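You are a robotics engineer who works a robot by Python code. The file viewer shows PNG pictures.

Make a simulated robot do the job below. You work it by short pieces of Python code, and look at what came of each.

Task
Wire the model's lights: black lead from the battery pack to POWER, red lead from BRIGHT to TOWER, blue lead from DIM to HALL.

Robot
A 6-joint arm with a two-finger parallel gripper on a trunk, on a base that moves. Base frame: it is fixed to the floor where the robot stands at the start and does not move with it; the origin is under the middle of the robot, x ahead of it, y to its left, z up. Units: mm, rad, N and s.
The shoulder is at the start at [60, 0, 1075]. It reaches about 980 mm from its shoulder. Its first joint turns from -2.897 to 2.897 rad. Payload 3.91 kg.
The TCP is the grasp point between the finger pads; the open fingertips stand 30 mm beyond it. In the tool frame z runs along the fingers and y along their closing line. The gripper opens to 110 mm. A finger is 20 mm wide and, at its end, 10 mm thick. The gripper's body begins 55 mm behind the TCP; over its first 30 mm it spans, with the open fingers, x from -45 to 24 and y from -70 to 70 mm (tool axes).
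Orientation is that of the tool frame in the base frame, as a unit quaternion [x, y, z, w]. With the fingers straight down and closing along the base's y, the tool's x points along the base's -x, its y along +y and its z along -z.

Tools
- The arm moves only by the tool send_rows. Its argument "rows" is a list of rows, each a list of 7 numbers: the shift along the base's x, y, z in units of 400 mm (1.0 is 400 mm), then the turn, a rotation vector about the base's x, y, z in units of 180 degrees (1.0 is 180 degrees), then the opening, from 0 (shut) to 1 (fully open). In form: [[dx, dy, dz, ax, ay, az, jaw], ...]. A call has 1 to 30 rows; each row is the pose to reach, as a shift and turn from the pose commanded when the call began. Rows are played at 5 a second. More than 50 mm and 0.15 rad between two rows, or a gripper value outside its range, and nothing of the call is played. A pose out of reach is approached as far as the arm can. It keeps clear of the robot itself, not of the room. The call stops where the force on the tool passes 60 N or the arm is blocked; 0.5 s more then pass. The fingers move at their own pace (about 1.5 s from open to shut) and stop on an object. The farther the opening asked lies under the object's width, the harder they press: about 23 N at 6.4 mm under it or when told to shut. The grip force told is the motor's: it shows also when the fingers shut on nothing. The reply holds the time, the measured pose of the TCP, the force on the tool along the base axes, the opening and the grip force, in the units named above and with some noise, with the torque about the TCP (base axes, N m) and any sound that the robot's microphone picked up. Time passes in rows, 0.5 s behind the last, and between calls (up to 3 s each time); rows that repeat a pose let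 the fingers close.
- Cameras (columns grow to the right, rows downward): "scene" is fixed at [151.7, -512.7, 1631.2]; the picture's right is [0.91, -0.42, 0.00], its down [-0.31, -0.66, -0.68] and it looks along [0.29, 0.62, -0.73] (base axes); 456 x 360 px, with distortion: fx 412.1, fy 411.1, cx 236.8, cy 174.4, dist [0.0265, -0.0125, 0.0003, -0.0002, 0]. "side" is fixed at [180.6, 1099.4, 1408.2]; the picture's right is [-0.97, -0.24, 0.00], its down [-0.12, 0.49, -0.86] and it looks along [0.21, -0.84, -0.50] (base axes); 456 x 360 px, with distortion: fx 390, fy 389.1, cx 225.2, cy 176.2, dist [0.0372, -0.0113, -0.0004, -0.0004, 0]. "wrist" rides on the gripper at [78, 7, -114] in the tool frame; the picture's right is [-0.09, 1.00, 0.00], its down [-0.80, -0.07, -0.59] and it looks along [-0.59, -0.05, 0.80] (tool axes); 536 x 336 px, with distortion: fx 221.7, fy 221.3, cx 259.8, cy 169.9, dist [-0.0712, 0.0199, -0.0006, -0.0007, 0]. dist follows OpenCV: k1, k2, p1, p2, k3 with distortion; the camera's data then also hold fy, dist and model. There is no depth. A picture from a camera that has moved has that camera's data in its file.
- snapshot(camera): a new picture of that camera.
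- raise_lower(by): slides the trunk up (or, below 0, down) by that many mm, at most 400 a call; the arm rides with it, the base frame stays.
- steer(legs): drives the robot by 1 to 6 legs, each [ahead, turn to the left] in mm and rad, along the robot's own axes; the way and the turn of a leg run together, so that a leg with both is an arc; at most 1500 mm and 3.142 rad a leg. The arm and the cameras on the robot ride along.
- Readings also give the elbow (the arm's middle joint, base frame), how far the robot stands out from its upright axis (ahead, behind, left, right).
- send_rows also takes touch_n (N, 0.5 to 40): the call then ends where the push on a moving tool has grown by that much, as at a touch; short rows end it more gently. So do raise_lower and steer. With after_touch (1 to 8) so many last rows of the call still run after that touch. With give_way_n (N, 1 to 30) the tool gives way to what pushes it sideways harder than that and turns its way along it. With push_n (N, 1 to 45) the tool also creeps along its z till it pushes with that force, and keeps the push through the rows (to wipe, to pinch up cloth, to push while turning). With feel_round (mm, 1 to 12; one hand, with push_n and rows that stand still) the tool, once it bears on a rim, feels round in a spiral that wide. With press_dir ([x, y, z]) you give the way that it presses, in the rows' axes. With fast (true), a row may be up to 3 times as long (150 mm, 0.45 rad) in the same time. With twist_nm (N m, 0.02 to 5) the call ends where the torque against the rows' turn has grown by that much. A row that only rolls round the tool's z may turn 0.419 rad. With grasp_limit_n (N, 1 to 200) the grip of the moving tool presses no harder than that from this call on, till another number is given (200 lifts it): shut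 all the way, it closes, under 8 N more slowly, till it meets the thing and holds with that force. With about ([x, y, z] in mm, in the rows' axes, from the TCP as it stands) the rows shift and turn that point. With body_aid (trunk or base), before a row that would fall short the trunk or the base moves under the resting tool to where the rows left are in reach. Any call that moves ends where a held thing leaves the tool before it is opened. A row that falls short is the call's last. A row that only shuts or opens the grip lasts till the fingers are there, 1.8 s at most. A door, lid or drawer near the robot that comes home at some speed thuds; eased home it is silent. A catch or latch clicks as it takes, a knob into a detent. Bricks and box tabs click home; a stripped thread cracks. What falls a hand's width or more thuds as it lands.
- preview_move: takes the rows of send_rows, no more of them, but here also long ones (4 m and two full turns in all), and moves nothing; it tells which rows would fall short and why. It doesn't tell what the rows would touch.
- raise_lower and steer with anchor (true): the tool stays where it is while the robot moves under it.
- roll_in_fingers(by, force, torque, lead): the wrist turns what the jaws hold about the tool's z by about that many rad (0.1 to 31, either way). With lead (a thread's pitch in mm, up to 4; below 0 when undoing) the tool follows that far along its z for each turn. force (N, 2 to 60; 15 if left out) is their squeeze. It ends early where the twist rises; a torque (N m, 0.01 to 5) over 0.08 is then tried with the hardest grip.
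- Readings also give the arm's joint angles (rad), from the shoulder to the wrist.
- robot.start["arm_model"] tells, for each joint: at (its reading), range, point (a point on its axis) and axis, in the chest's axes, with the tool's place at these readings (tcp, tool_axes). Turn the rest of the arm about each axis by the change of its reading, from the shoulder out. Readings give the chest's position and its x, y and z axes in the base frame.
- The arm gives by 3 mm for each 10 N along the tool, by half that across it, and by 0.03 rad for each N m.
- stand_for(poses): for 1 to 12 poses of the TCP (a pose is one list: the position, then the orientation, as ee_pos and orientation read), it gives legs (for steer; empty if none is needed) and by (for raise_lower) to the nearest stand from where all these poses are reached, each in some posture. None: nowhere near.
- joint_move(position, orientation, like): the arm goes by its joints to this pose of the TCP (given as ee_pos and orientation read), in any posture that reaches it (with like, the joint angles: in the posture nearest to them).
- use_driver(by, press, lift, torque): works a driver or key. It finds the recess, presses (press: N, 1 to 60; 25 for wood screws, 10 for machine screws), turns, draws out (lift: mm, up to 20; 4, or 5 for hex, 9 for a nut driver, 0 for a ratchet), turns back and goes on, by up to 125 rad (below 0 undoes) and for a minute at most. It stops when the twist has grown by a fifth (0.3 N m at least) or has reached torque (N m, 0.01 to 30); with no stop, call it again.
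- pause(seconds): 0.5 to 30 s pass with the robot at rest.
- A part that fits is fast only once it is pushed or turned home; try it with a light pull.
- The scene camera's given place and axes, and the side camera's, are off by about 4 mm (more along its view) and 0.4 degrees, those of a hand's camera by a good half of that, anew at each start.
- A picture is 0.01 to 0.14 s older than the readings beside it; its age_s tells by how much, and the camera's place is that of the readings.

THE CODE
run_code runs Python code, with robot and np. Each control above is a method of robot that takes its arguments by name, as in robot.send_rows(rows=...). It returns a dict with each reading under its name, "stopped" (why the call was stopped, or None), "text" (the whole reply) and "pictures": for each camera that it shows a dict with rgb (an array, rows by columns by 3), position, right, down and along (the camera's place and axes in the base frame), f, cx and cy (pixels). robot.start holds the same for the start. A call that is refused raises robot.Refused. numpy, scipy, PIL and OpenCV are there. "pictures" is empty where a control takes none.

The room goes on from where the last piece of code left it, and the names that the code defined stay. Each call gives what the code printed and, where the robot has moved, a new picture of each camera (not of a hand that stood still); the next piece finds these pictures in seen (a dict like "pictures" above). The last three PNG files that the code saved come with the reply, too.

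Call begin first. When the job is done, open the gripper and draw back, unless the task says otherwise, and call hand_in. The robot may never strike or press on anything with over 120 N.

Request:
begin()

```text
The code runs in /workdir/runs/start0.
clock: 0.0
ee_pos: [267.8, 364.9, 1189.4]
orientation: [0.0, 1.0, -0.001, 0.0]
ft_force: [0.1, -0.1, 0.0]
moment: [-0.04, 0.01, 0.02]
grip_width: 110.2
gripper_force: 0.1
joint angles: [-1.052, 0.045, 0.0, 1.838, 0.0, 1.258, 1.052]
elbow: [87.2, 49.6, 1473.4]
trunk travel left (down, up): [-500.0, 110.0]
robot x, y, heading: [1.3, -0.3, 0.0]
stands out: [321.0, 260.0, 435.0, 263.0]
chest position: [-0.6, 0.7, 1075.9]
chest axes: [[1.0, 0.0, 0.0], [0.0, 1.0, -0.0001], [0.0, 0.0001, 1.0]]
at 0 s; pictures: scene, wrist, side
```

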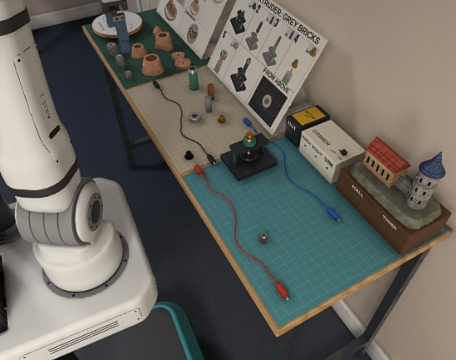

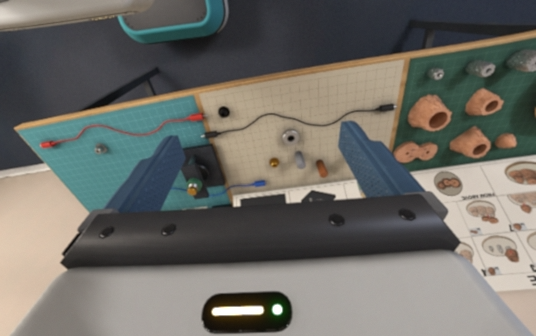

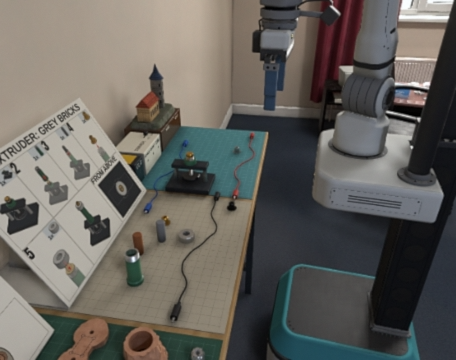

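```python
import numpy as np, cv2
from PIL import Image
print(robot.start.keys())
for k,v in robot.start.items():
    if k!='pictures': print(k, v)
for c,p in robot.start['pictures'].items():
    print(c,{k:v for k,v in p.items() if k!='rgb'})
def save(img,name,s=3,crop=None):
    if crop is not None:
        x0,y0,x1,y1=crop; img=img[y0:y1,x0:x1]
    im=cv2.resize(np.ascontiguousarray(img),None,fx=s,fy=s,interpolation=cv2.INTER_CUBIC)
    Image.fromarray(im).save(name)
P=robot.start['pictures']
save(P['scene']['rgb'],'a.png',4,(130,60,456,340))
save(P['side']['rgb'],'b.png',4,(60,50,300,340))
save(P['wrist']['rgb'],'c.png',3)
```

```text
dict_keys(['stopped', 'text', 'clock', 'ee_pos', 'orientation', 'ft_force', 'moment', 'grip_width', 'gripper_force', 'joint angles', 'elbow', 'trunk travel left (down, up)', 'robot x, y, heading', 'stands out', 'chest position', 'chest axes', 'pictures', 'arm_model'])
stopped None
text clock: 0.0
ee_pos: [267.8, 364.9, 1189.4]
orientation: [0.0, 1.0, -0.001, 0.0]
ft_force: [0.1, -0.1, 0.0]
moment: [-0.04, 0.01, 0.02]
grip_width: 110.2
gripper_force: 0.1
joint angles: [-1.052, 0.045, 0.0, 1.838, 0.0, 1.258, 1.052]
elbow: [87.2, 49.6, 1473.4]
trunk travel left (down, up): [-500.0, 110.0]
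robot x, y, heading: [1.3, -0.3, 0.0]
stands out: [321.0, 260.0, 435.0, 263.0]
chest position: [-0.6, 0.7, 1075.9]
chest axes: [[1.0, 0.0, 0.0], [0.0, 1.0, -0.0001], [0.0, 0.0001, 1.0]]
clock 0.0
ee_pos [267.8, 364.9, 1189.4]
orientation [0.0, 1.0, -0.001, 0.0]
ft_force [0.1, -0.1, 0.0]
moment [-0.04, 0.01, 0.02]
grip_width 110.2
gripper_force 0.1
joint angles [-1.052, 0.045, 0.0, 1.838, 0.0, 1.258, 1.052]
elbow [87.2, 49.6, 1473.4]
trunk travel left (down, up) [-500.0, 110.0]
robot x, y, heading [1.3, -0.3, 0.0]
stands out [321.0, 260.0, 435.0, 263.0]
chest position [-0.6, 0.7, 1075.9]
chest axes [[1.0, 0.0, 0.0], [0.0, 1.0, -0.0001], [0.0, 0.0001, 1.0]]
arm_model {'at': [-1.05243, 0.04555, 0.0, 1.83836, 0.0, 1.25768, 1.05226], 'range': [[-2.86234, 2.86234], [-1.46608, 2.05949], [0.0, 0.0], [0.03491, 2.56563], [-2.86234, 2.86234], [-2.00713, 2.00713], [-3.00197, 3.00197]], 'point': [[60.0, -0.1, -159.8], [60.0, -0.1, 0.2], [62.7, 4.7, 120.0], [87.7, 48.6, 398.0], [149.3, 156.5, 397.5], [267.9, 364.4, 320.0], [267.9, 364.4, 250.0]], 'axis': [[0.0, 0.0001, -1.0], [-0.8686, 0.4955, 0.0], [0.0, 0.0, 0.0], [-0.8686, 0.4955, 0.0], [0.4714, 0.8264, -0.308], [-0.8686, 0.4955, 0.0], [0.0001, 0.0001, -1.0]], 'slides': [False, False, False, False, False, False, False], 'tcp': [267.9, 364.4, 115.0], 'tool_axes': [[-1.0, -0.0001, -0.0001], [-0.0001, 1.0, 0.0001], [0.0001, 0.0001, -1.0]]}
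scene {'position': array([ 151.7, -512.7, 1631.2]), 'right': array([ 0.9068, -0.4216,  0.    ]), 'down': array([-0.3083, -0.6629, -0.6823]), 'along': array([ 0.2877,  0.6187, -0.7311]), 'f': 412.1, 'cx': 236.8, 'cy': 174.4, 'fy': 411.1, 'dist': array([ 0.0265, -0.0125,  0.0003, -0.0002,  0.    ]), 'model': 'radial', 'age_s': 0.109}
wrist {'position': array([ 190.8,  372.8, 1303.8]), 'right': array([8.85e-02, 9.96e-01, 2.00e-04]), 'down': array([ 0.8007, -0.0714,  0.5948]), 'along': array([ 0.5925, -0.0525, -0.8039]), 'f': 221.7, 'cx': 259.8, 'cy': 169.9, 'fy': 221.3, 'dist': array([-0.0712,  0.0199, -0.0006, -0.0007,  0.    ]), 'model': 'radial', 'age_s': 0.093}
side {'position': array([ 180.6, 1099.4, 1408.2]), 'right': array([-0.9699, -0.2434,  0.    ]), 'down': array([-0.1223,  0.4874, -0.8646]), 'along': array([ 0.2105, -0.8386, -0.5025]), 'f': 390.0, 'cx': 225.2, 'cy': 176.2, 'fy': 389.1, 'dist': array([ 0.0372, -0.0113, -0.0004, -0.0004,  0.    ]), 'model': 'radial', 'age_s': 0.114}
at 0 s; pictures: a.png, b.png, c.png
```

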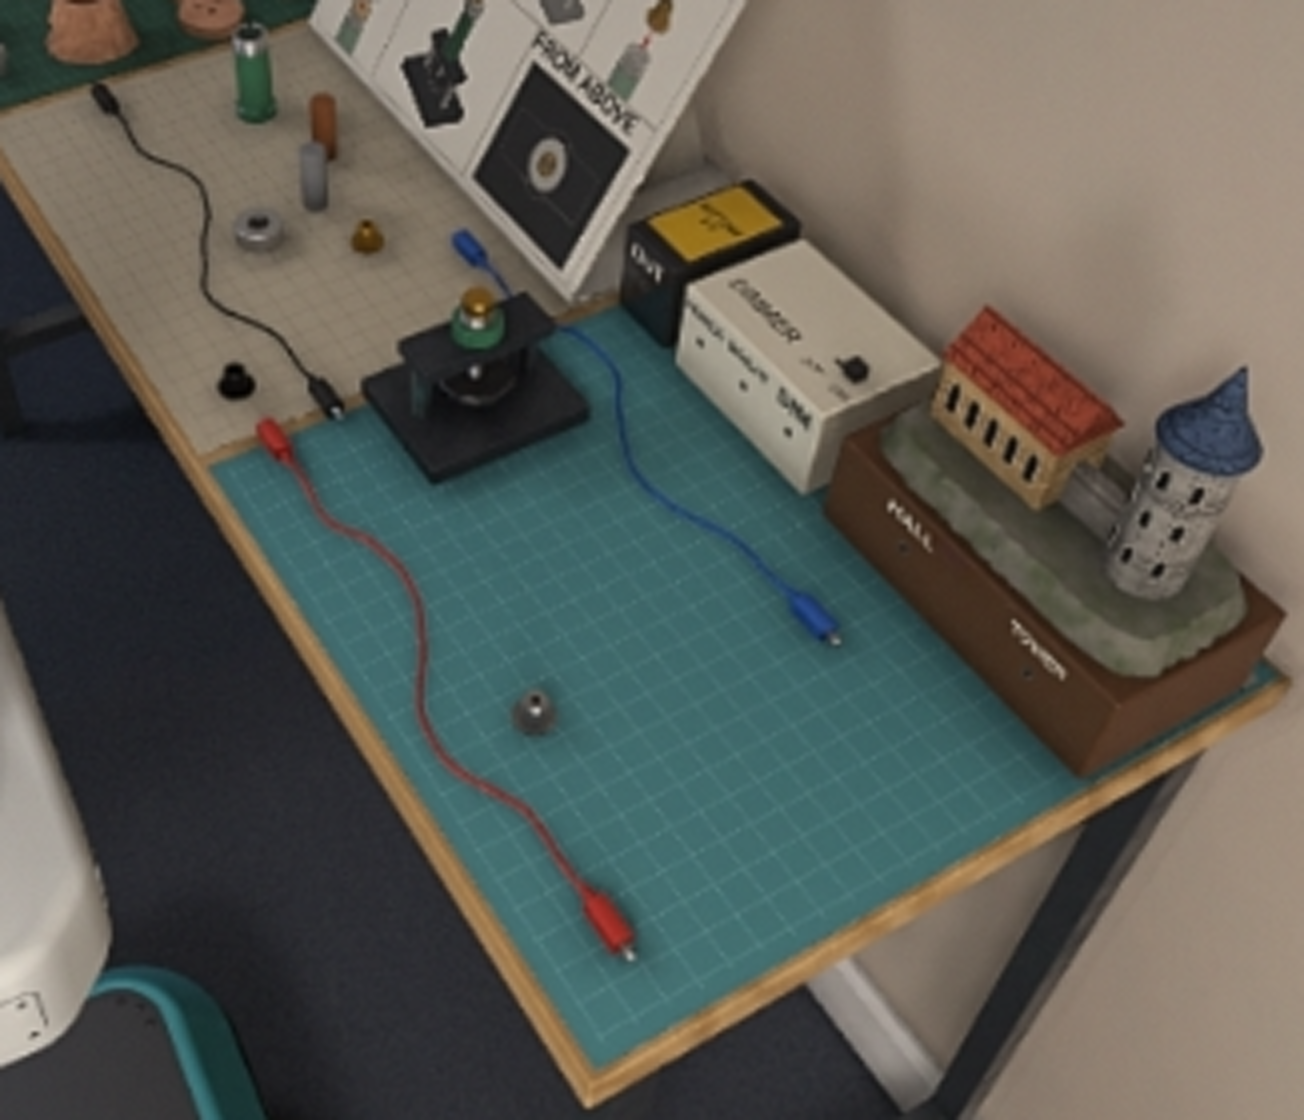

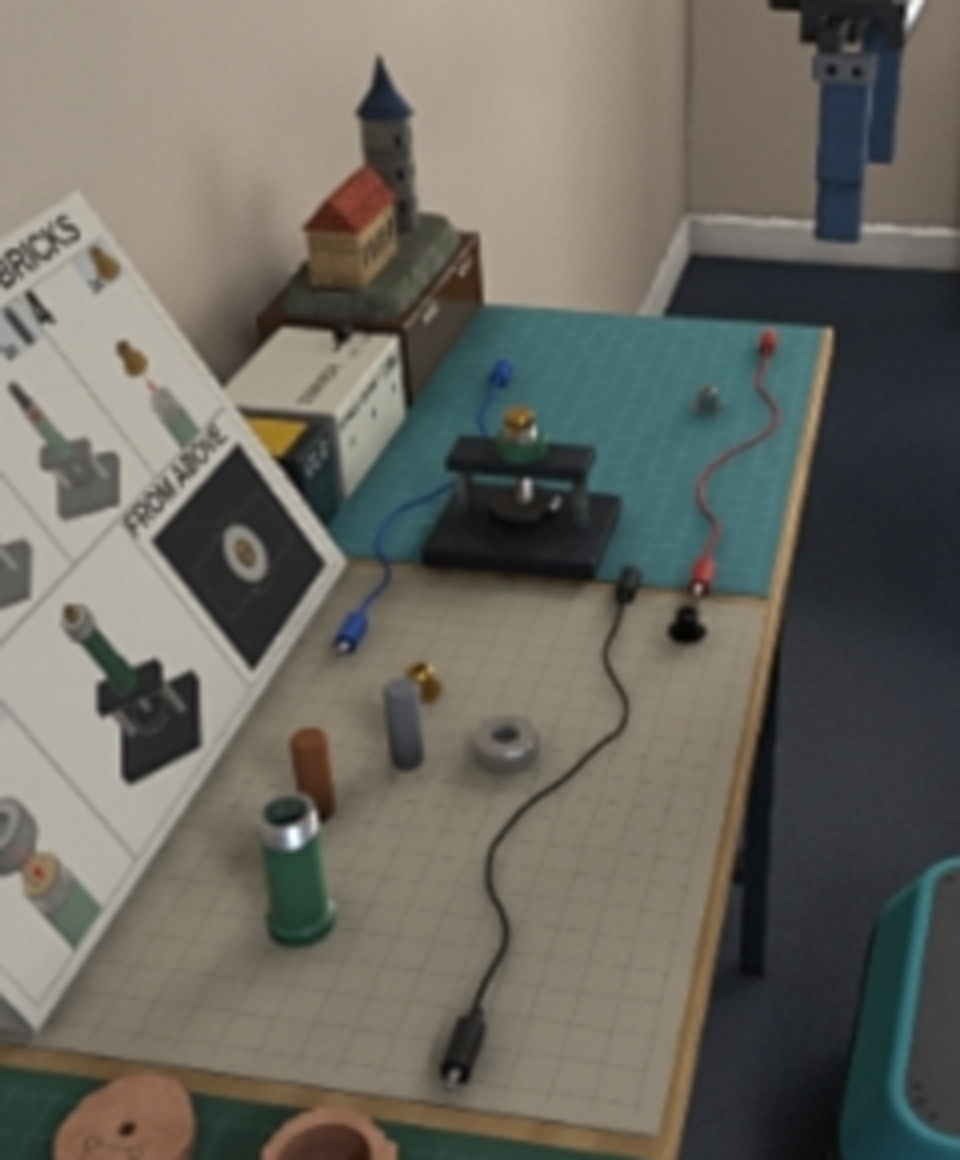

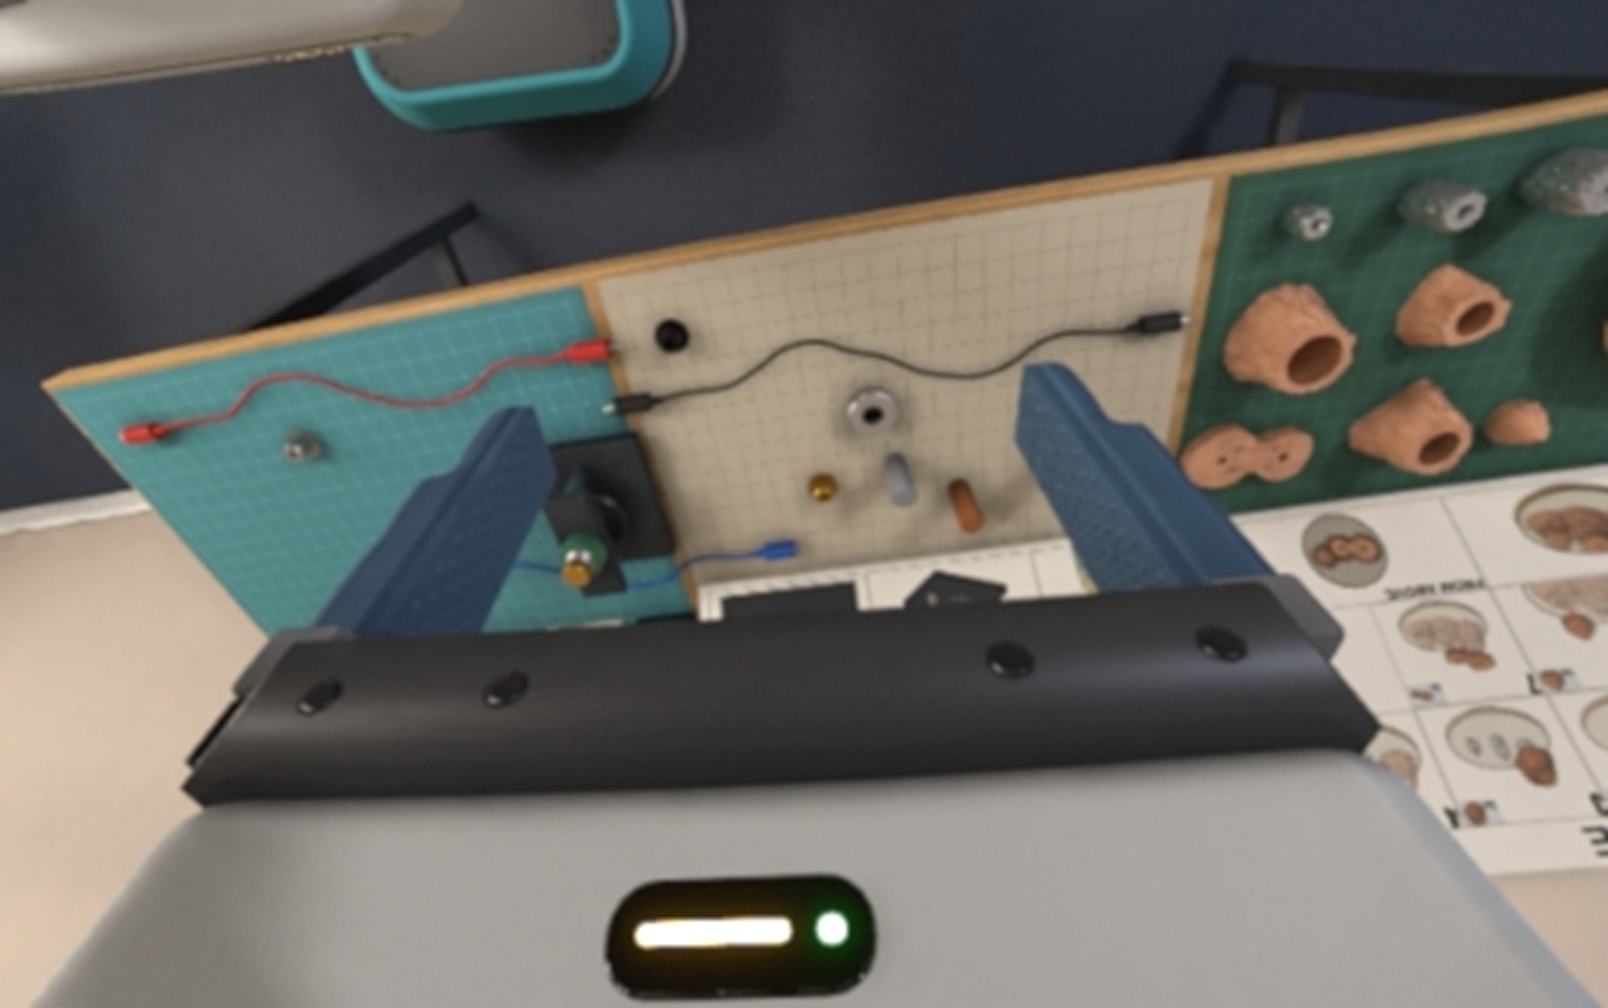

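```python
from scipy.spatial.transform import Rotation as Rot
def camK(p):
    return np.array([[p['f'],0,p['cx']],[0,p.get('fy',p['f']),p['cy']],[0,0,1.]]), np.array(p.get('dist',np.zeros(5)),float)
def camR(p):
    M=np.array([p['right'],p['down'],p['along']],float)
    U,_,Vt=np.linalg.svd(M); return U@Vt
def ray(p,uv):
    K,d=camK(p)
    n=cv2.undistortPointsIter(np.array([[uv]],float),K,d,None,None,(3,100,1e-9))[0,0] if hasattr(cv2,'undistortPointsIter') else cv2.undistortPoints(np.array([[uv]],float),K,d)[0,0]
    v=camR(p).T@np.array([n[0],n[1],1.]); return np.array(p['position'],float), v/np.linalg.norm(v)
def proj(p,X):
    K,d=camK(p); X=np.atleast_2d(np.array(X,float))
    Y=(X-np.array(p['position']))@camR(p).T
    uv=cv2.projectPoints(Y,np.zeros(3),np.zeros(3),K,d)[0][:,0]
    return uv if len(uv)>1 else uv[0]
def tri(obs):
    A=np.zeros((3,3));b=np.zeros(3);rs=[]
    for p,uv in obs:
        o,v=ray(p,uv);M=np.eye(3)-np.outer(v,v);A+=M;b+=M@o;rs.append((o,M))
    X=np.linalg.solve(A,b); return X,[round(float(np.linalg.norm(M@(X-o))),1) for o,M in rs]
def onz(p,uv,z):
    o,v=ray(p,uv); return o+v*(z-o[2])/v[2]
def onx(p,uv,x):
    o,v=ray(p,uv); return o+v*(x-o[0])/v[0]
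np.set_printoptions(precision=1,suppress=True,linewidth=150)
S=lambda u,v:(P['scene'],(130+(u+.5)/4-.5,60+(v+.5)/4-.5))
D=lambda u,v:(P['side'],(60+(u+.5)/4-.5,50+(v+.5)/4-.5))
W=lambda u,v:(P['wrist'],((u+.5)/3-.5,(v+.5)/3-.5))
pts={'redR':[S(609,922),D(768,342),W(143,432)],'redL':[S(273,440),D(702,575),W(588,351)],
'blkR':[S(325,395),D(629,583),W(635,404)],'blkL':[S(105,99),D(465,1045),W(1158,322)],
'bluL':[S(470,248),D(352,630),W(778,551)],'bluR':[S(814,616),D(502,374)],
'corner':[S(590,1080),D(832,328),W(45,382)],
'nut':[S(535,700),D(708,392),W(296,450)],
'knob':[S(236,372),D(687,615),W(672,337)],
'cap':[S(478,298),D(520,415),W(577,573)],
'spire':[S(1245,367),D(379,56)],
'DIM':[S(789,432),D(392,385)],'BRIGHT':[S(743,386),D(374,412)],'POWER':[S(700,343),D(355,437)],
'dimTL':[S(686,287),D(337,419)],'dimTR':[S(822,417),D(398,335)],
'modTL':[S(850,435),D(403,322)],'modTR':[S(1118,702),D(478,233)],'modBR':[S(1081,775),D(483,304)],
'boardcorner':[S(572,300),D(346,565),W(700,587)],
'boardtop':[D(78,191),(P['scene'],(328,39))],
'green':[S(251,35),D(290,808)]}
for k,o in pts.items(): print(k,*tri(o))
```

```text
redR [ 406.2 -180.9  833.8] [4.8, 6.7, 5.0]
redL [375.2 216.6 834.2] [4.3, 5.1, 4.9]
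blkR [421.8 241.2 835. ] [4.6, 5.0, 3.6]
blkL [390.3 639.6 835. ] [4.5, 1.8, 3.2]
bluL [580.4 339.2 835.5] [4.2, 5.0, 3.4]
bluR [617.8 -55.2 831.4] [5.2, 5.2]
corner [ 358.6 -246.   824. ] [5.6, 6.6, 4.1]
nut [431.8 -47.1 843.4] [5.3, 6.4, 4.7]
knob [370.9 281.  841.8] [6.1, 3.3, 4.5]
cap [511.7 192.5 928.4] [4.9, 5.6, 3.0]
spire [ 749.3 -154.7 1072.3] [5.7, 5.7]
DIM [668.5  56.5 866.4] [3.8, 3.8]
BRIGHT [663.8 104.5 866.5] [4.3, 4.3]
POWER [658.9 150.7 868.5] [4.1, 4.1]
dimTL [659.1 176.6 897. ] [4.9, 4.9]
dimTR [670.3  33.2 900.2] [4.5, 4.5]
modTL [675.1  11.4 902.1] [4.9, 4.9]
modTR [ 691.3 -209.6  898.3] [5.5, 5.5]
modBR [ 691.6 -210.1  826.7] [6.0, 6.0]
boardcorner [622.4 259.4 831. ] [5.6, 6.7, 3.1]
boardtop [ 768.7  270.3 1091.3] [6.5, 6.5]
green [500.7 579.1 902.6] [4.1, 4.1]
at 0 s; pictures: none, as the robot has not moved
```

```python
import time
R0=np.diag([-1.,1,-1])
def RR(yaw=0,tilt=0,roll=0):
    return Rot.from_euler('z',yaw,degrees=True).as_matrix()@Rot.from_euler('x',roll,degrees=True).as_matrix()@Rot.from_euler('y',-tilt,degrees=True).as_matrix()@R0
st={'r':robot.start,'jaw':1.0}
def pose(r=None):
    r=r or st['r']; return np.array(r['ee_pos'],float), Rot.from_quat(r['orientation']).as_matrix()
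st['cp'],st['cR']=pose()
def brief(r):
    p,R=pose(r)
    print('t',r['clock'],'pos',p,'F',r['ft_force'],'M',r['moment'],'w',r['grip_width'],'gf',r['gripper_force'],'stop',r['stopped'], 'q',np.round(r['joint angles'],2).tolist())
    for l in r['text'].split('\n'):
        if not any(l.startswith(k) for k in ['clock','ee_pos','orientation','ft_force','moment','grip_width','gripper_force','joint angles','elbow','trunk travel','robot x','stands out','chest ','at ']): print('   >',l)
def mkrows(wps,step=25,astep=0.1,hold=0):
    # wps: list of (pos,R,jaw) absolute; returns absolute samples
    out=[];p0,Ra=st['cp'].copy(),st['cR'].copy();j0=st['jaw']
    for p,R,j in wps:
        p=p0 if p is None else np.array(p,float); R=Ra if R is None else R; j=j0 if j is None else j
        rv=Rot.from_matrix(R@Ra.T).as_rotvec()
        n=int(max(1,np.ceil(np.linalg.norm(p-p0)/step-1e-6),np.ceil(np.linalg.norm(rv)/astep-1e-6)))
        for i in range(1,n+1):
            out.append((p0+(p-p0)*i/n,Rot.from_rotvec(rv*i/n).as_matrix()@Ra,j))
        p0,Ra,j0=p,R,j
    out+= [out[-1]]*hold
    return out
def rel(samples):
    return [[*((p-st['cp'])/400).tolist(),*(Rot.from_matrix(R@st['cR'].T).as_rotvec()/np.pi).tolist(),float(j)] for p,R,j in samples]
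def play(samples,quiet=False,**kw):
    i=0
    while i<len(samples):
        ch=samples[i:i+30]
        # keep turn within a chunk under 170 deg
        while len(ch)>1 and max(Rot.from_matrix(R@st['cR'].T).magnitude() for _,R,_ in ch)>2.9: ch=ch[:-1]
        r=robot.send_rows(rows=rel(ch),**kw); st['r']=r; st['jaw']=ch[-1][2]
        i+=len(ch)
        if r['stopped'] or any(k in kw for k in('push_n','give_way_n')):
            st['cp'],st['cR']=pose(r); break
        st['cp'],st['cR']=ch[-1][0].copy(),ch[-1][1].copy()
    if not quiet or r['stopped']: brief(r)
    return r
def go(p=None,R=None,jaw=None,step=25,astep=0.1,hold=0,**kw):
    return play(mkrows([(p,R,jaw)],step,astep,hold),**kw)
def path(wps,step=25,astep=0.1,hold=0,**kw):
    return play(mkrows(wps,step,astep,hold),**kw)
shots={}
def snap(name=None,cam='wrist'):
    r=robot.snapshot(camera=cam); p=r['pictures'][cam]
    if 'ee_pos' in r: p['tp'],p['tR']=pose(r); p['w']=r['grip_width']
    if name: shots[name]=p
    return p
r=go([470,40,1130],RR(4,10),hold=1)
p=snap('w1'); print({k:v for k,v in p.items() if k!='rgb'})
save(p['rgb'][::-1,::-1],'a.png',3)
```

```text
t 3.8 pos [ 470.5   40.5 1130.1] F [-0.1, 1.0, 0.4] M [0.01, -0.05, -0.02] w 110.2 gf 0.1 stop None q [-0.1, -0.01, 0.0, 2.08, -0.0, 0.9, 0.04]
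   > joints allow a turn about the tool's z of: [2.967, -2.967]
{'position': array([ 374. ,   41. , 1228.4]), 'right': array([0., 1., 0.]), 'down': array([ 0.7, -0. ,  0.7]), 'along': array([ 0.7, -0. , -0.7]), 'f': 221.7, 'cx': 259.8, 'cy': 169.9, 'fy': 221.3, 'dist': array([-0.1,  0. , -0. , -0. ,  0. ]), 'model': 'radial', 'age_s': 0.085}
at 4 s; pictures: scene, wrist, side, a.png
```

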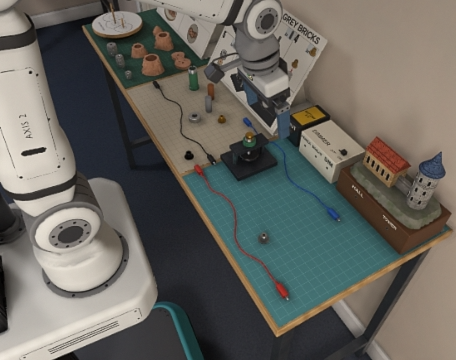

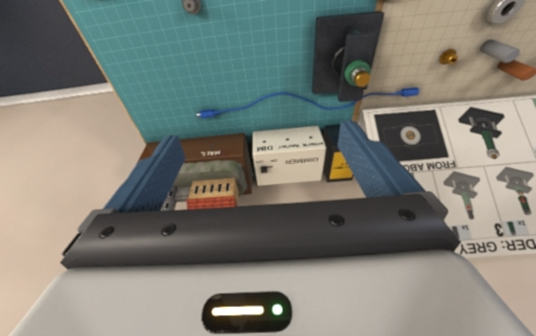

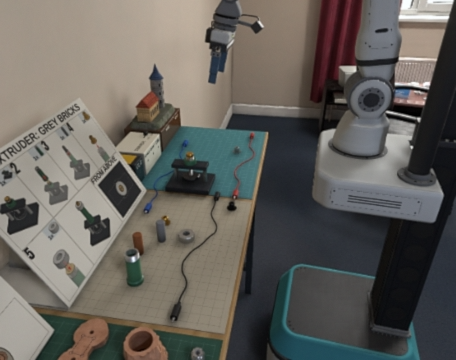

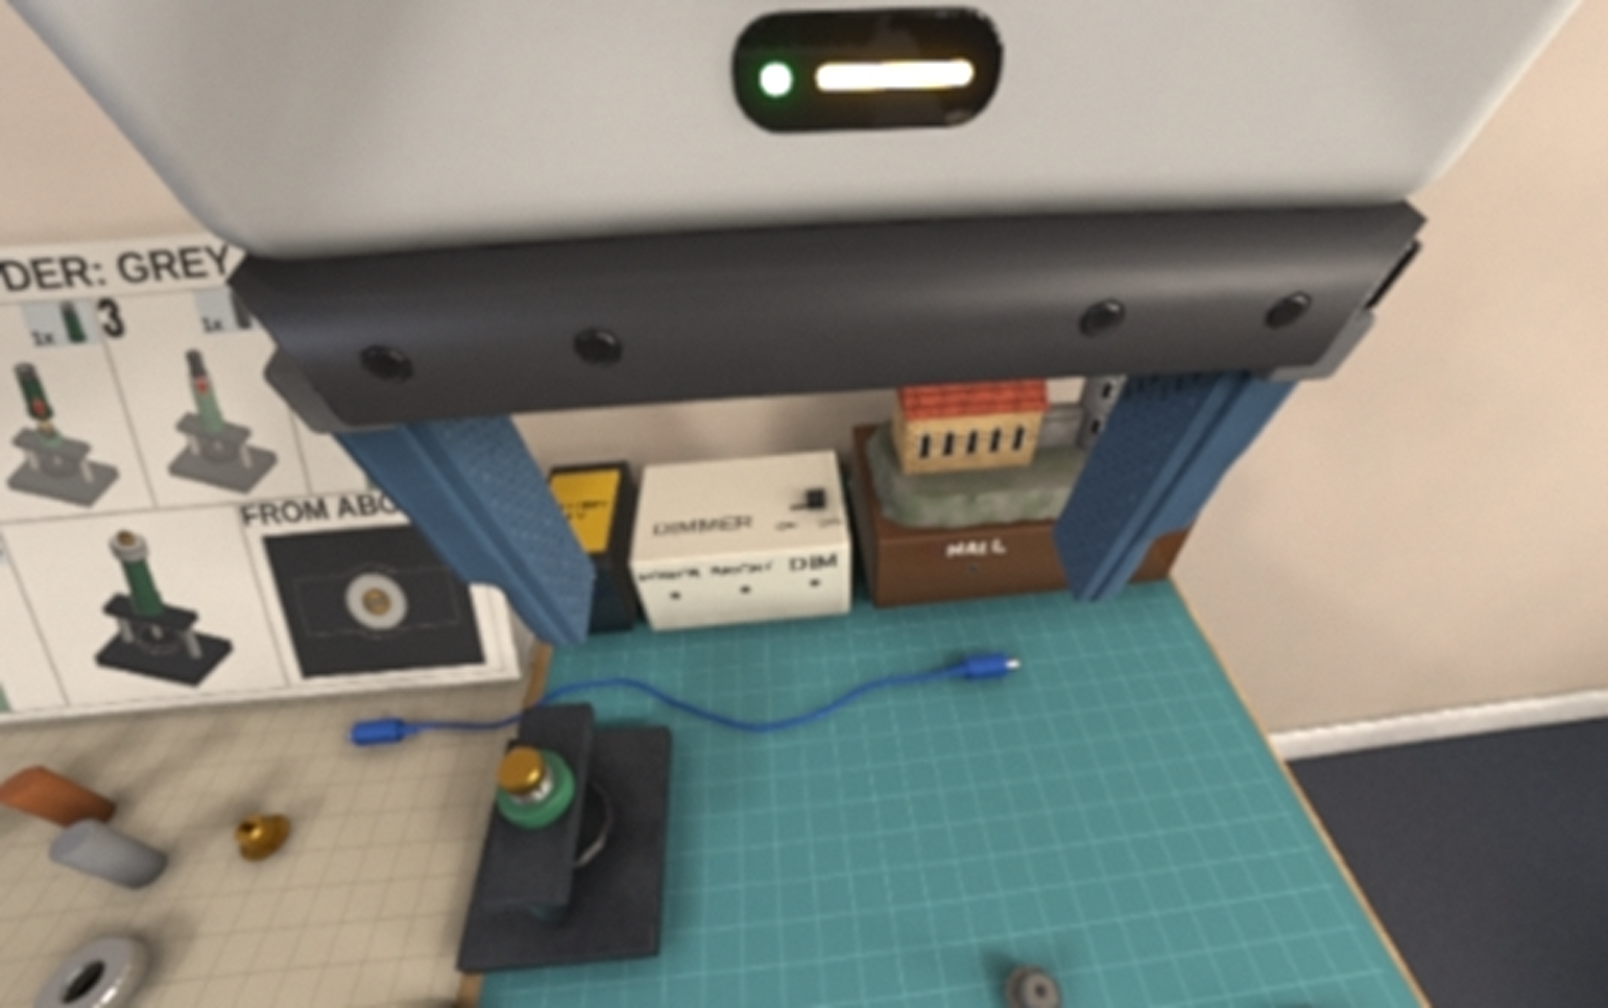

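```python
def snap(name=None,cam='wrist',n=1):
    acc=[];ps=[]
    for i in range(n):
        r=robot.snapshot(camera=cam); p=dict(r['pictures'][cam]); acc.append(p['rgb'].astype(float)); ps.append(p)
    if n>1:
        p['rgb']=np.clip(np.mean(acc,0)+.5,0,255).astype(np.uint8)
        for k in ['position','right','down','along']: p[k]=np.mean([q[k] for q in ps],0)
    p['tp'],p['tR']=pose(); p['w']=st['r']['grip_width']
    if name: shots[name]=p
    return p
def view(p,name,s=4,crop=None,flip=True,gamma=1.0,marks=None,grid=20):
    img=p['rgb']; H,Wd=img.shape[:2]
    x0,y0,x1,y1=crop or (0,0,Wd,H)
    im=cv2.resize(np.ascontiguousarray(img[y0:y1,x0:x1]),None,fx=s,fy=s,interpolation=cv2.INTER_CUBIC)
    if gamma!=1: im=(255*(im/255.)**gamma).astype(np.uint8)
    if flip: im=np.ascontiguousarray(im[::-1,::-1])
    def T(u,v):
        a,b=(u-x0+.5)*s-.5,(v-y0+.5)*s-.5
        if flip: a,b=im.shape[1]-1-a,im.shape[0]-1-b
        return int(round(a)),int(round(b))
    if marks is not None:
        for m in marks:
            cv2.drawMarker(im,T(*m),(255,0,255),cv2.MARKER_CROSS,7,1)
    Image.fromarray(im).save(name)
    def inv(a,b):
        if flip: a,b=im.shape[1]-1-a,im.shape[0]-1-b
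        return (p,((a+.5)/s-.5+x0,(b+.5)/s-.5+y0))
    return inv
r=go([590,50,960],RR(4,25),hold=1)
p=snap('w2',n=2); A=view(p,'a.png',4,(90,0,490,215))
r=go([590,-100,950],RR(4,25),hold=1)
p=snap('w3',n=2); B=view(p,'b.png',4,(90,0,490,215))
print(robot.snapshot(camera='wrist')['text'])
```

```text
t 6.2 pos [591.   50.2 962.2] F [0.2, -0.6, -0.5] M [-0.02, 0.01, 0.03] w 110.2 gf 0.1 stop None q [-0.1, 0.42, 0.0, 2.09, -0.06, 0.2, 0.09]
   > joints allow a turn about the tool's z of: [2.967, -3.142]
t 8.2 pos [ 591.3 -101.1  949.8] F [0.4, -0.5, 0.7] M [-0.02, 0.0, -0.03] w 110.2 gf 0.1 stop None q [0.24, 0.46, 0.0, 2.06, 0.57, 0.24, -0.84]
   > joints allow a turn about the tool's z of: [3.84, -2.094]
taken
at 8 s; pictures: scene, wrist, side, a.png, b.png
```

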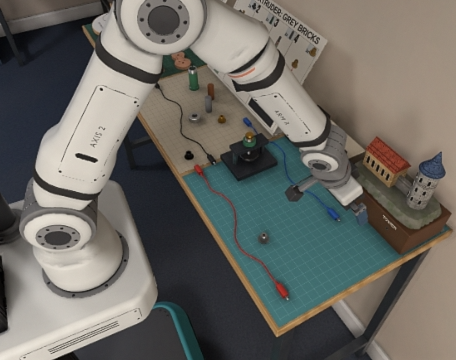

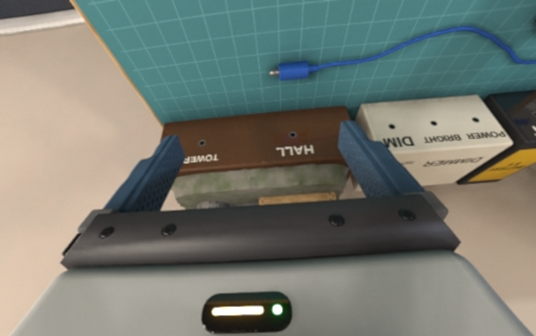

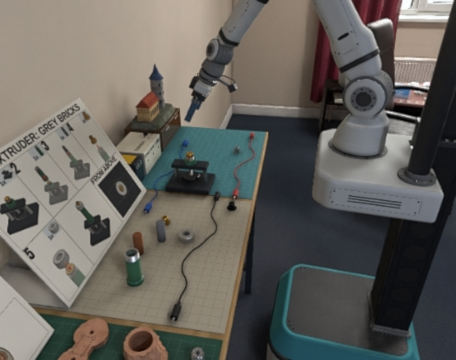

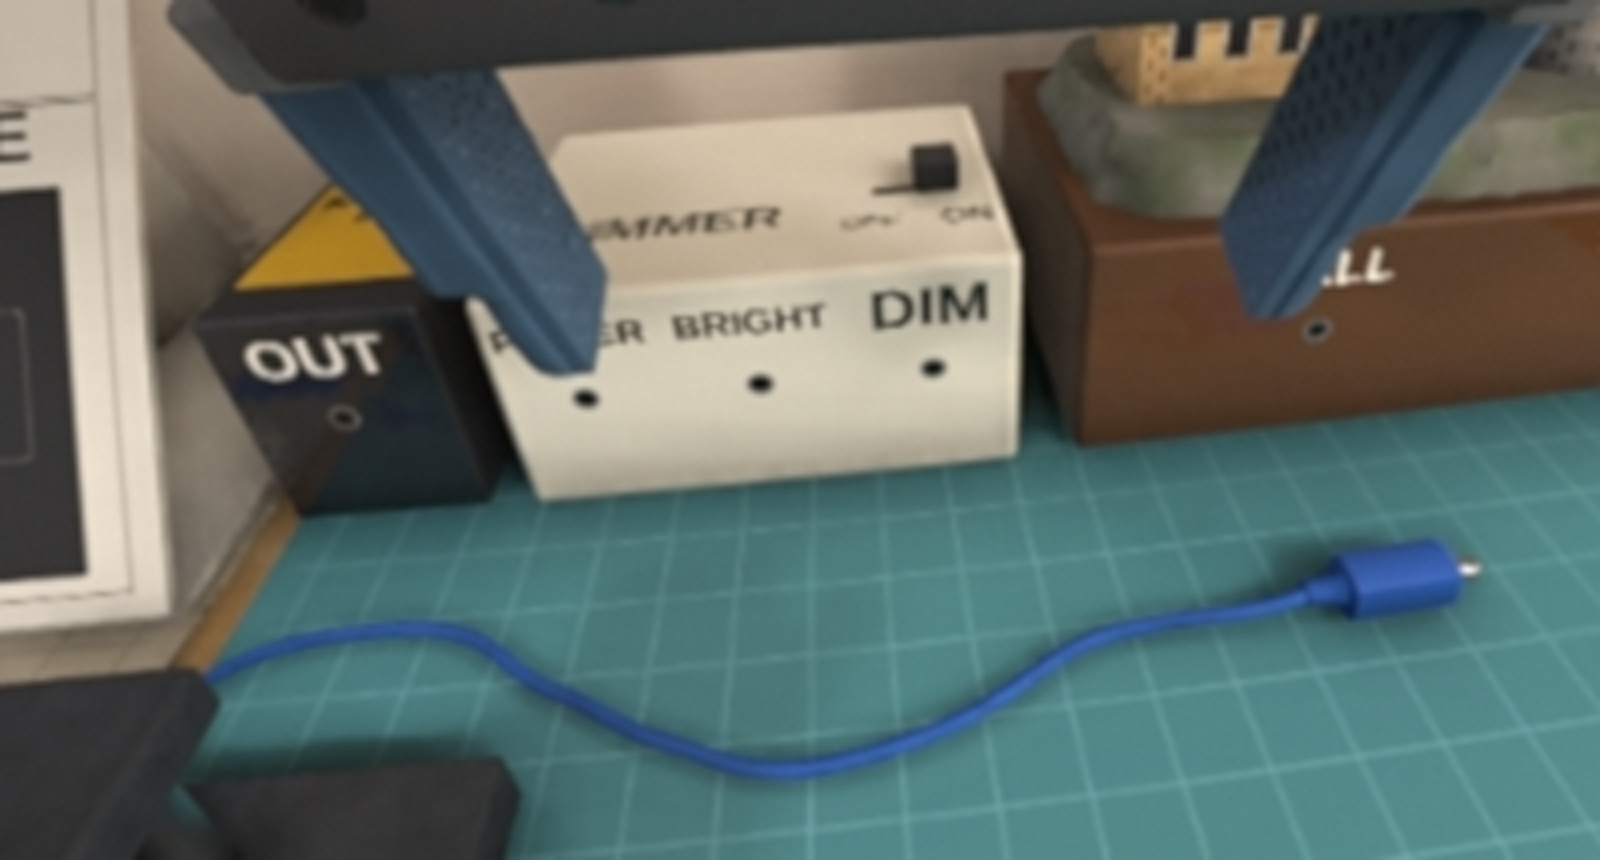

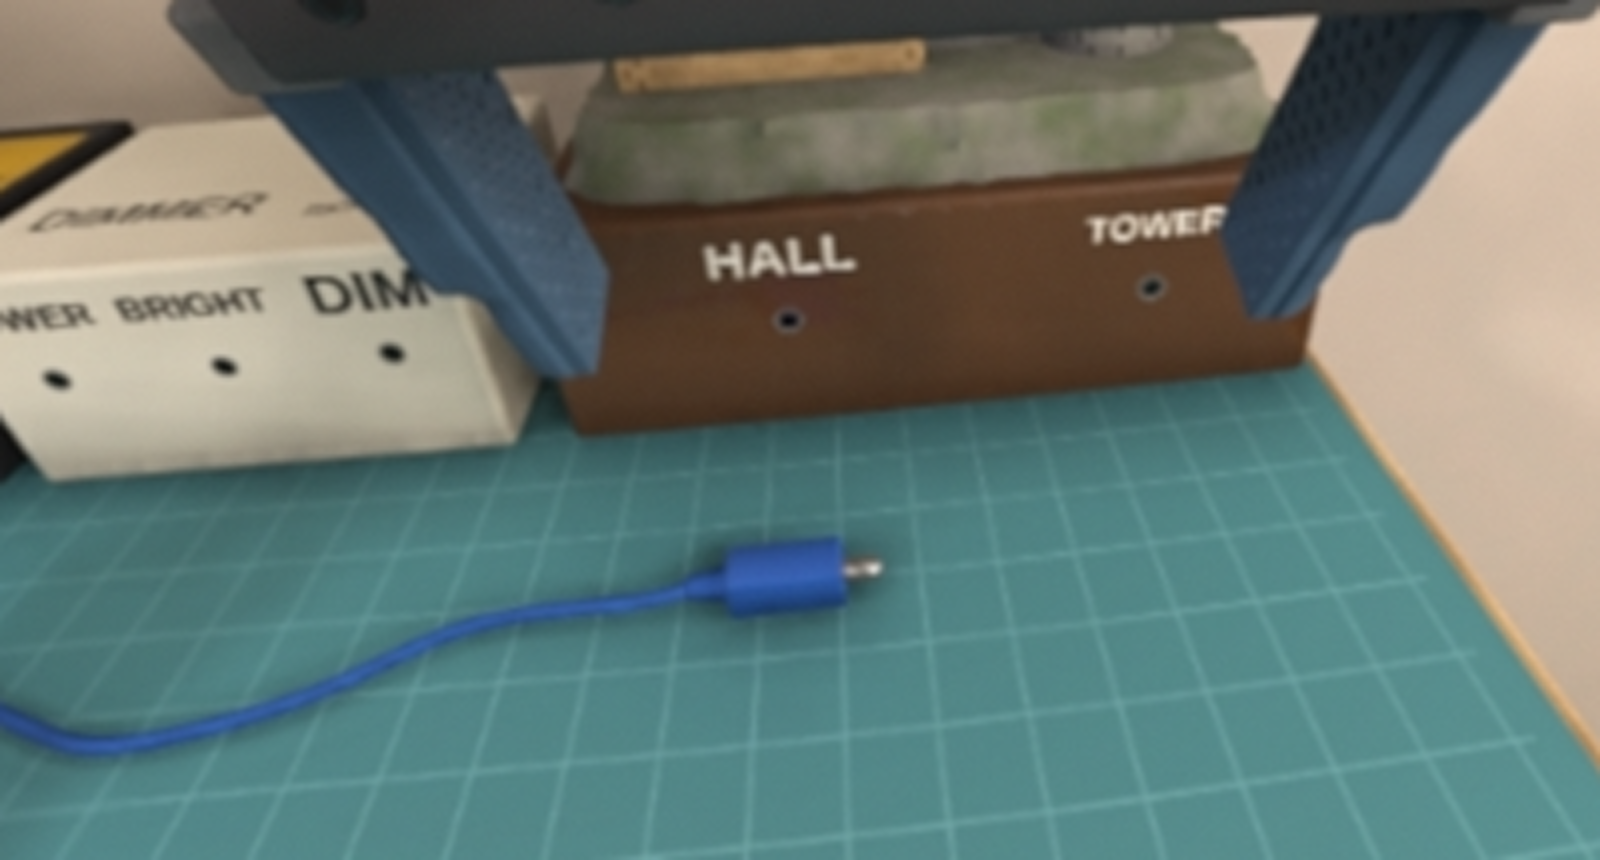

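```python
r=go([560,-60,980],RR(4,5))
r=robot.raise_lower(by=-120,anchor=True); st['r']=r; brief(r); st['cp'],st['cR']=pose(r); print(r['chest position'])
for nm,pp,R in [('w4',[610,-20,930],RR(4,5)),('w5',[600,-40,940],RR(45,10)),('w6',[600,0,970],RR(-35,10)),('w7',[600,20,910],RR(4,25)),('w8',[590,-110,900],RR(4,15))]:
    r=go(pp,R,hold=2); p=snap(nm,n=2); print(nm,p['position'])
im=np.vstack([np.hstack([shots[a]['rgb'][:215][::-1,::-1] for a in l]) for l in (['w4','w5'],['w6','w7'],['w8','w2'])])
save(im,'a.png',1.6)
```

```text
t 9.6 pos [560.4 -61.5 979.5] F [-0.1, 0.5, 0.1] M [0.04, 0.0, 0.02] w 110.2 gf 0.1 stop None q [0.13, 0.43, 0.0, 1.94, 0.03, 0.69, -0.22]
   > joints allow a turn about the tool's z of: [3.142, -2.793]
t 12.0 pos [560.3 -60.8 980.9] F [-0.3, -0.9, 0.3] M [-0.02, 0.0, 0.0] w 110.2 gf 0.1 stop None q [0.13, 0.27, 0.0, 1.8, 0.02, 0.99, -0.21]
[0.0, -0.2, 954.4]
t 13.2 pos [609.7 -19.1 930.8] F [-0.3, 0.3, 0.2] M [0.02, 0.01, 0.0] w 110.2 gf 0.1 stop None q [0.04, 0.43, 0.0, 1.71, 0.01, 0.92, -0.12]
   > mean force: [0.33, -0.11, -0.51]
   > joints allow a turn about the tool's z of: [3.142, -2.793]
w4 [ 523.   -17.6 1036.7]
t 15.4 pos [599.8 -38.8 940.3] F [-0.2, -0.2, -0.3] M [-0.01, 0.03, 0.0] w 110.2 gf 0.1 stop None q [0.13, 0.39, 0.0, 1.76, 0.18, 0.89, -1.01]
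   > mean force: [0.06, -0.04, -0.07]
   > joints allow a turn about the tool's z of: [4.014, -1.92]
w5 [ 526.8 -101.8 1037.1]
t 18.7 pos [599.6   0.5 968.6] F [0.0, -0.4, -0.4] M [0.01, -0.01, -0.04] w 110.2 gf 0.0 stop None q [-0.04, 0.34, 0.0, 1.74, -0.13, 0.92, 0.73]
   > mean force: [-0.04, 0.07, 0.07]
   > joints allow a turn about the tool's z of: [2.269, -3.665]
w6 [ 524.8   63.2 1067. ]
t 20.8 pos [600.3  19.5 909.3] F [0.0, 0.1, 0.2] M [0.01, 0.0, 0.0] w 110.2 gf 0.0 stop None q [-0.03, 0.32, 0.0, 2.02, 0.04, 0.36, -0.07]
   > mean force: [0.24, 0.32, -0.09]
   > joints allow a turn about the tool's z of: [2.967, -2.967]
w7 [482.   20.9 979.2]
t 22.5 pos [ 588.6 -108.4  897.8] F [-0.1, 0.3, -1.1] M [-0.02, 0.0, 0.01] w 110.2 gf 0.2 stop None q [0.23, 0.38, 0.0, 1.91, 0.14, 0.6, -0.42]
   > mean force: [-0.53, -0.49, -0.05]
   > joints allow a turn about the tool's z of: [3.316, -2.618]
w8 [ 484.5 -107.7  986.7]
at 23 s; pictures: scene, wrist, side, a.png
```

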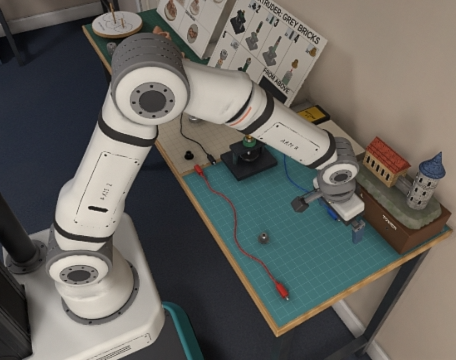

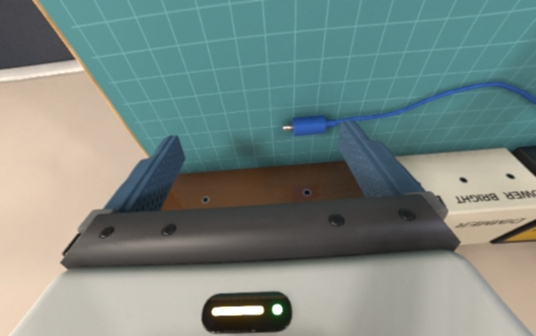

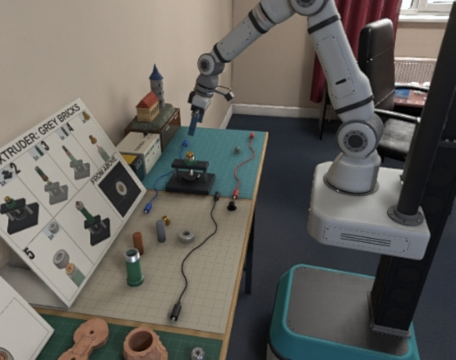

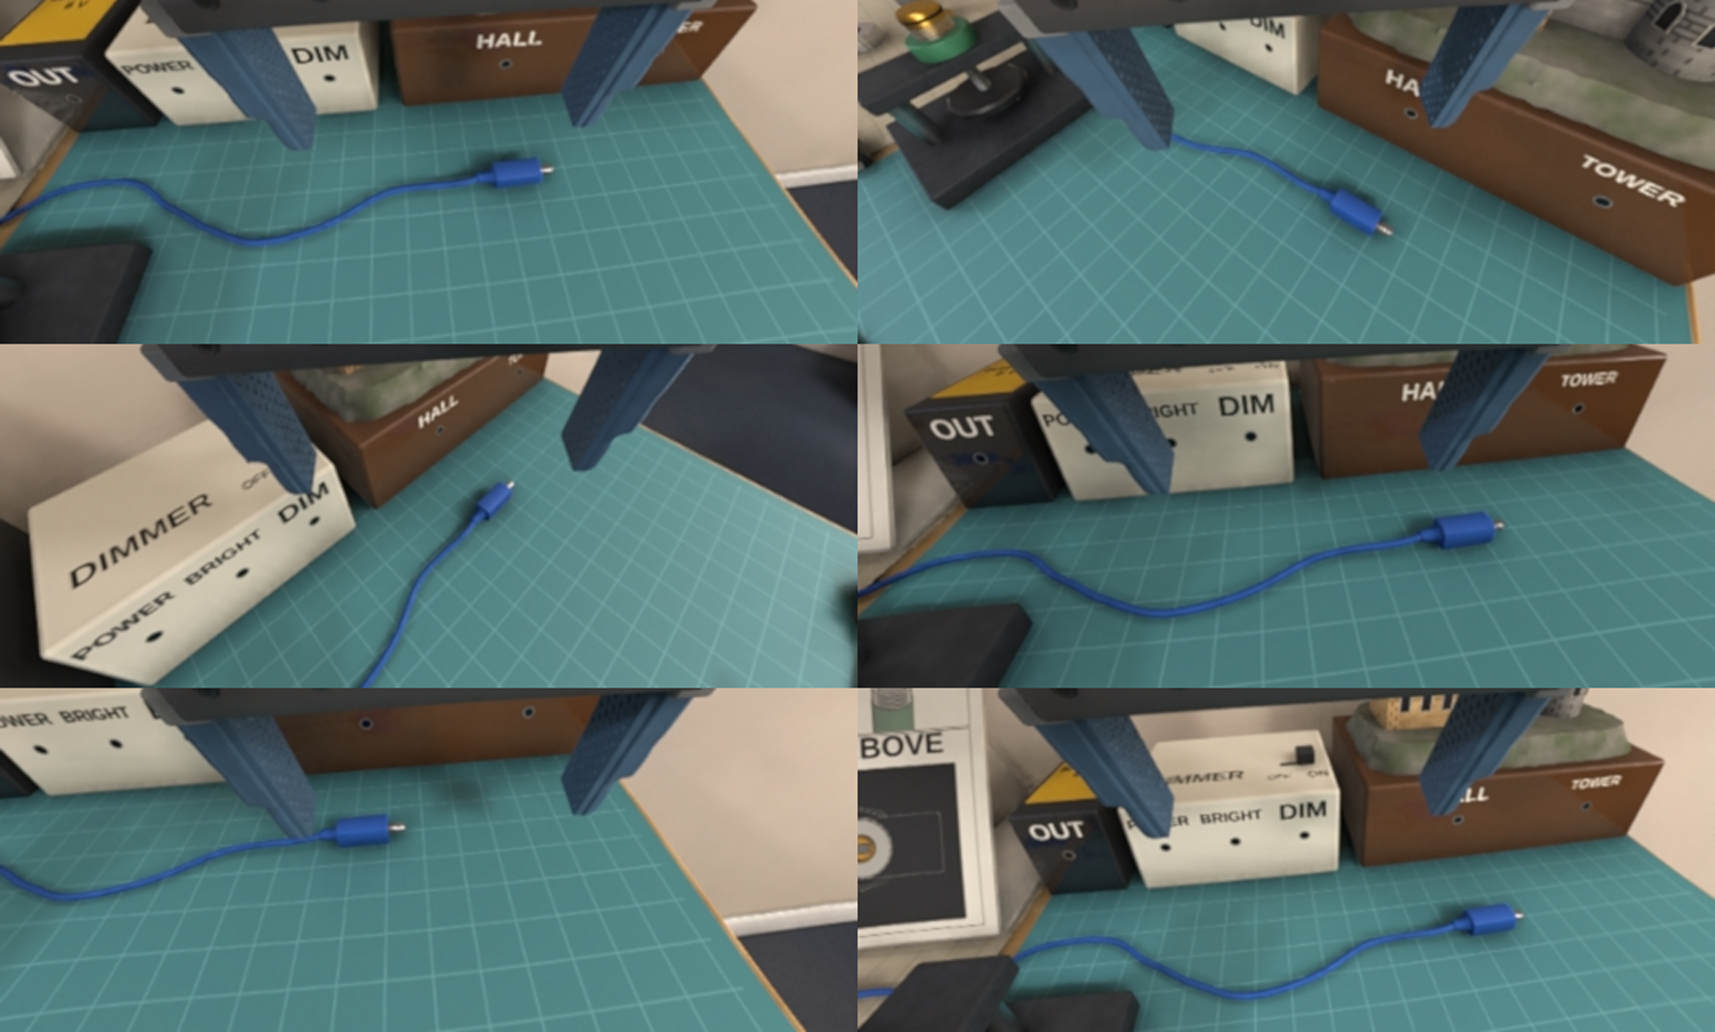

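```python
from scipy.optimize import least_squares
from scipy import ndimage as ndi
np.set_printoptions(precision=2,suppress=True,linewidth=150)
lay={'w4':(0,0),'w5':(1,0),'w6':(0,1),'w7':(1,1),'w8':(0,2),'w2':(1,2)}
def M(nm,a,b):
    cx,cy=lay[nm]; a=(a+.5)/1.6-.5-cx*536; b=(b+.5)/1.6-.5-cy*215
    return (535-a,214-b)
g={'w4':{'OUT':(72,99),'POWER':(178,90),'DIM':(329,78),'HALL':(505,64)},
'w5':{'DIM':(1269,48),'HALL':(1411,113),'TOWER':(1602,201)},
'w6':{'POWER':(154,636),'BRIGHT':(242,573),'DIM':(314,521),'HALL':(440,430)},
'w7':{'OUT':(981,458),'DIM':(1250,436),'TOWER':(1578,408)},
'w8':{'POWER':(40,749),'BRIGHT':(116,744),'HALL':(366,723),'TOWER':(528,712)},
'w2':{'OUT':(1068,855),'POWER':(1165,847),'BRIGHT':(1235,841),'DIM':(1304,835),'HALL':(1457,819),'TOWER':(1586,805)}}
obs={nm:{k:M(nm,*v) for k,v in d.items()} for nm,d in g.items()}
obs['w3']={k:B(*v)[1] for k,v in {'POWER':(57,379),'BRIGHT':(224,366),'DIM':(391,353),'HALL':(788,319),'TOWER':(1150,287)}.items()}
def refine(p,uv,sig=1.2,rad=1.6):
    gimg=p['rgb'].astype(float).mean(2); u,v=uv
    x0,y0=int(round(u))-10,int(round(v))-10
    pat=gimg[y0:y0+21,x0:x0+21]
    L=ndi.gaussian_laplace(pat,sig); Lz=cv2.resize(L,None,fx=10,fy=10,interpolation=cv2.INTER_LANCZOS4)
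    yy,xx=np.mgrid[:210,:210]; uu=(xx+.5)/10-.5+x0; vv=(yy+.5)/10-.5+y0
    Lz[(uu-u)**2+(vv-v)**2>rad**2]=-1e9
    i=np.unravel_index(Lz.argmax(),Lz.shape); return (uu[i],vv[i])
for nm in obs:
    for k in obs[nm]:
        o=obs[nm][k]; n=refine(shots[nm],o,1.7 if k in('POWER','BRIGHT','DIM') else 1.3); obs[nm][k]=n
        if np.hypot(*(np.array(n)-o))>.7: print('moved',nm,k,np.array(n)-o)
names=['OUT','POWER','BRIGHT','DIM','HALL','TOWER']
for k in names: print(k,*tri([(shots[nm],obs[nm][k]) for nm in obs if k in obs[nm]]))
def fix(p,c):
    Rc=camR(p); q=dict(p); q['position']=np.array(p['position'])+Rc.T@c[:3]
    Rn=Rot.from_rotvec(c[3:6]).as_matrix()@Rc; q['right'],q['down'],q['along']=Rn; return q
X0=np.array([tri([(shots[nm],obs[nm][k]) for nm in obs if k in obs[nm]])[0] for k in names])
def res(x):
    c=x[:6];X=x[6:].reshape(-1,3);o=[]
    for nm in obs:
        q=fix(shots[nm],c)
        for k in obs[nm]: o+=list((proj(q,X[names.index(k)])-obs[nm][k])/0.3)
    return np.r_[o,c[:3]/2.5,c[3:]/0.004]
s=least_squares(res,np.r_[np.zeros(6),X0.ravel()],x_scale=np.r_[1,1,1,.005,.005,.005,np.ones(18)])
print(s.x[:3],np.degrees(s.x[3:6]),'rms px',0.3*np.sqrt(np.mean(s.fun[:-6]**2))); print(s.x[6:].reshape(-1,3))
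print(np.sqrt(np.diag(np.linalg.inv(s.jac.T@s.jac))))
for i in range(4):
    r=robot.pause(seconds=0.5); p=robot.snapshot(camera='wrist')['pictures']['wrist']; print(r['ee_pos'],r['orientation'],p['position'],p['along']*100)
```

```text
moved w4 OUT [-1.04  0.14]
moved w5 TOWER [-1.39 -0.61]
moved w6 POWER [ 1.01 -0.74]
OUT [654.15 216.34 865.92] [1.2, 0.4, 1.1]
POWER [658.47 148.4  866.99] [1.3, 0.9, 0.3, 1.5, 0.8]
BRIGHT [661.71  99.81 867.24] [1.1, 0.1, 1.3, 0.5]
DIM [668.09  51.86 865.7 ] [1.0, 1.8, 0.8, 0.3, 1.6, 1.9]
HALL [676.44 -60.9  866.6 ] [0.8, 2.4, 1.1, 1.5, 1.9, 1.4]
TOWER [ 683.15 -166.    867.96] [2.7, 0.6, 1.6, 0.8, 1.3]
[-0.86 -0.74  6.67] [-0.   -0.28 -0.16] rms px 0.31131779875805515
[[ 656.75  214.38  864.31]
 [ 660.61  146.03  865.35]
 [ 664.34   98.19  865.26]
 [ 668.73   50.85  865.06]
 [ 678.21  -60.1   864.31]
 [ 687.46 -164.5   863.62]]
[0.47 0.58 0.5  0.   0.   0.   0.78 0.89 0.7  0.42 0.36 0.72 0.4  0.32 0.69 0.35 0.27 0.66 0.36 0.25 0.71 0.55 0.32 0.82]
[588.8, -108.3, 897.8] [-0.035, 0.99, 0.005, 0.134] [ 484.6 -107.4  986.7] [ 78.62   0.39 -61.79]
[588.8, -108.3, 897.8] [-0.035, 0.99, 0.005, 0.134] [ 484.6 -107.4  986.7] [ 78.62   0.39 -61.78]
[588.8, -108.3, 897.8] [-0.035, 0.99, 0.005, 0.134] [ 484.6 -107.4  986.7] [ 78.62   0.39 -61.78]
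[588.8, -108.3, 897.8] [-0.035, 0.99, 0.005, 0.134] [ 484.6 -107.4  986.7] [ 78.62   0.39 -61.78]
at 25 s; pictures: scene, wrist, side
```

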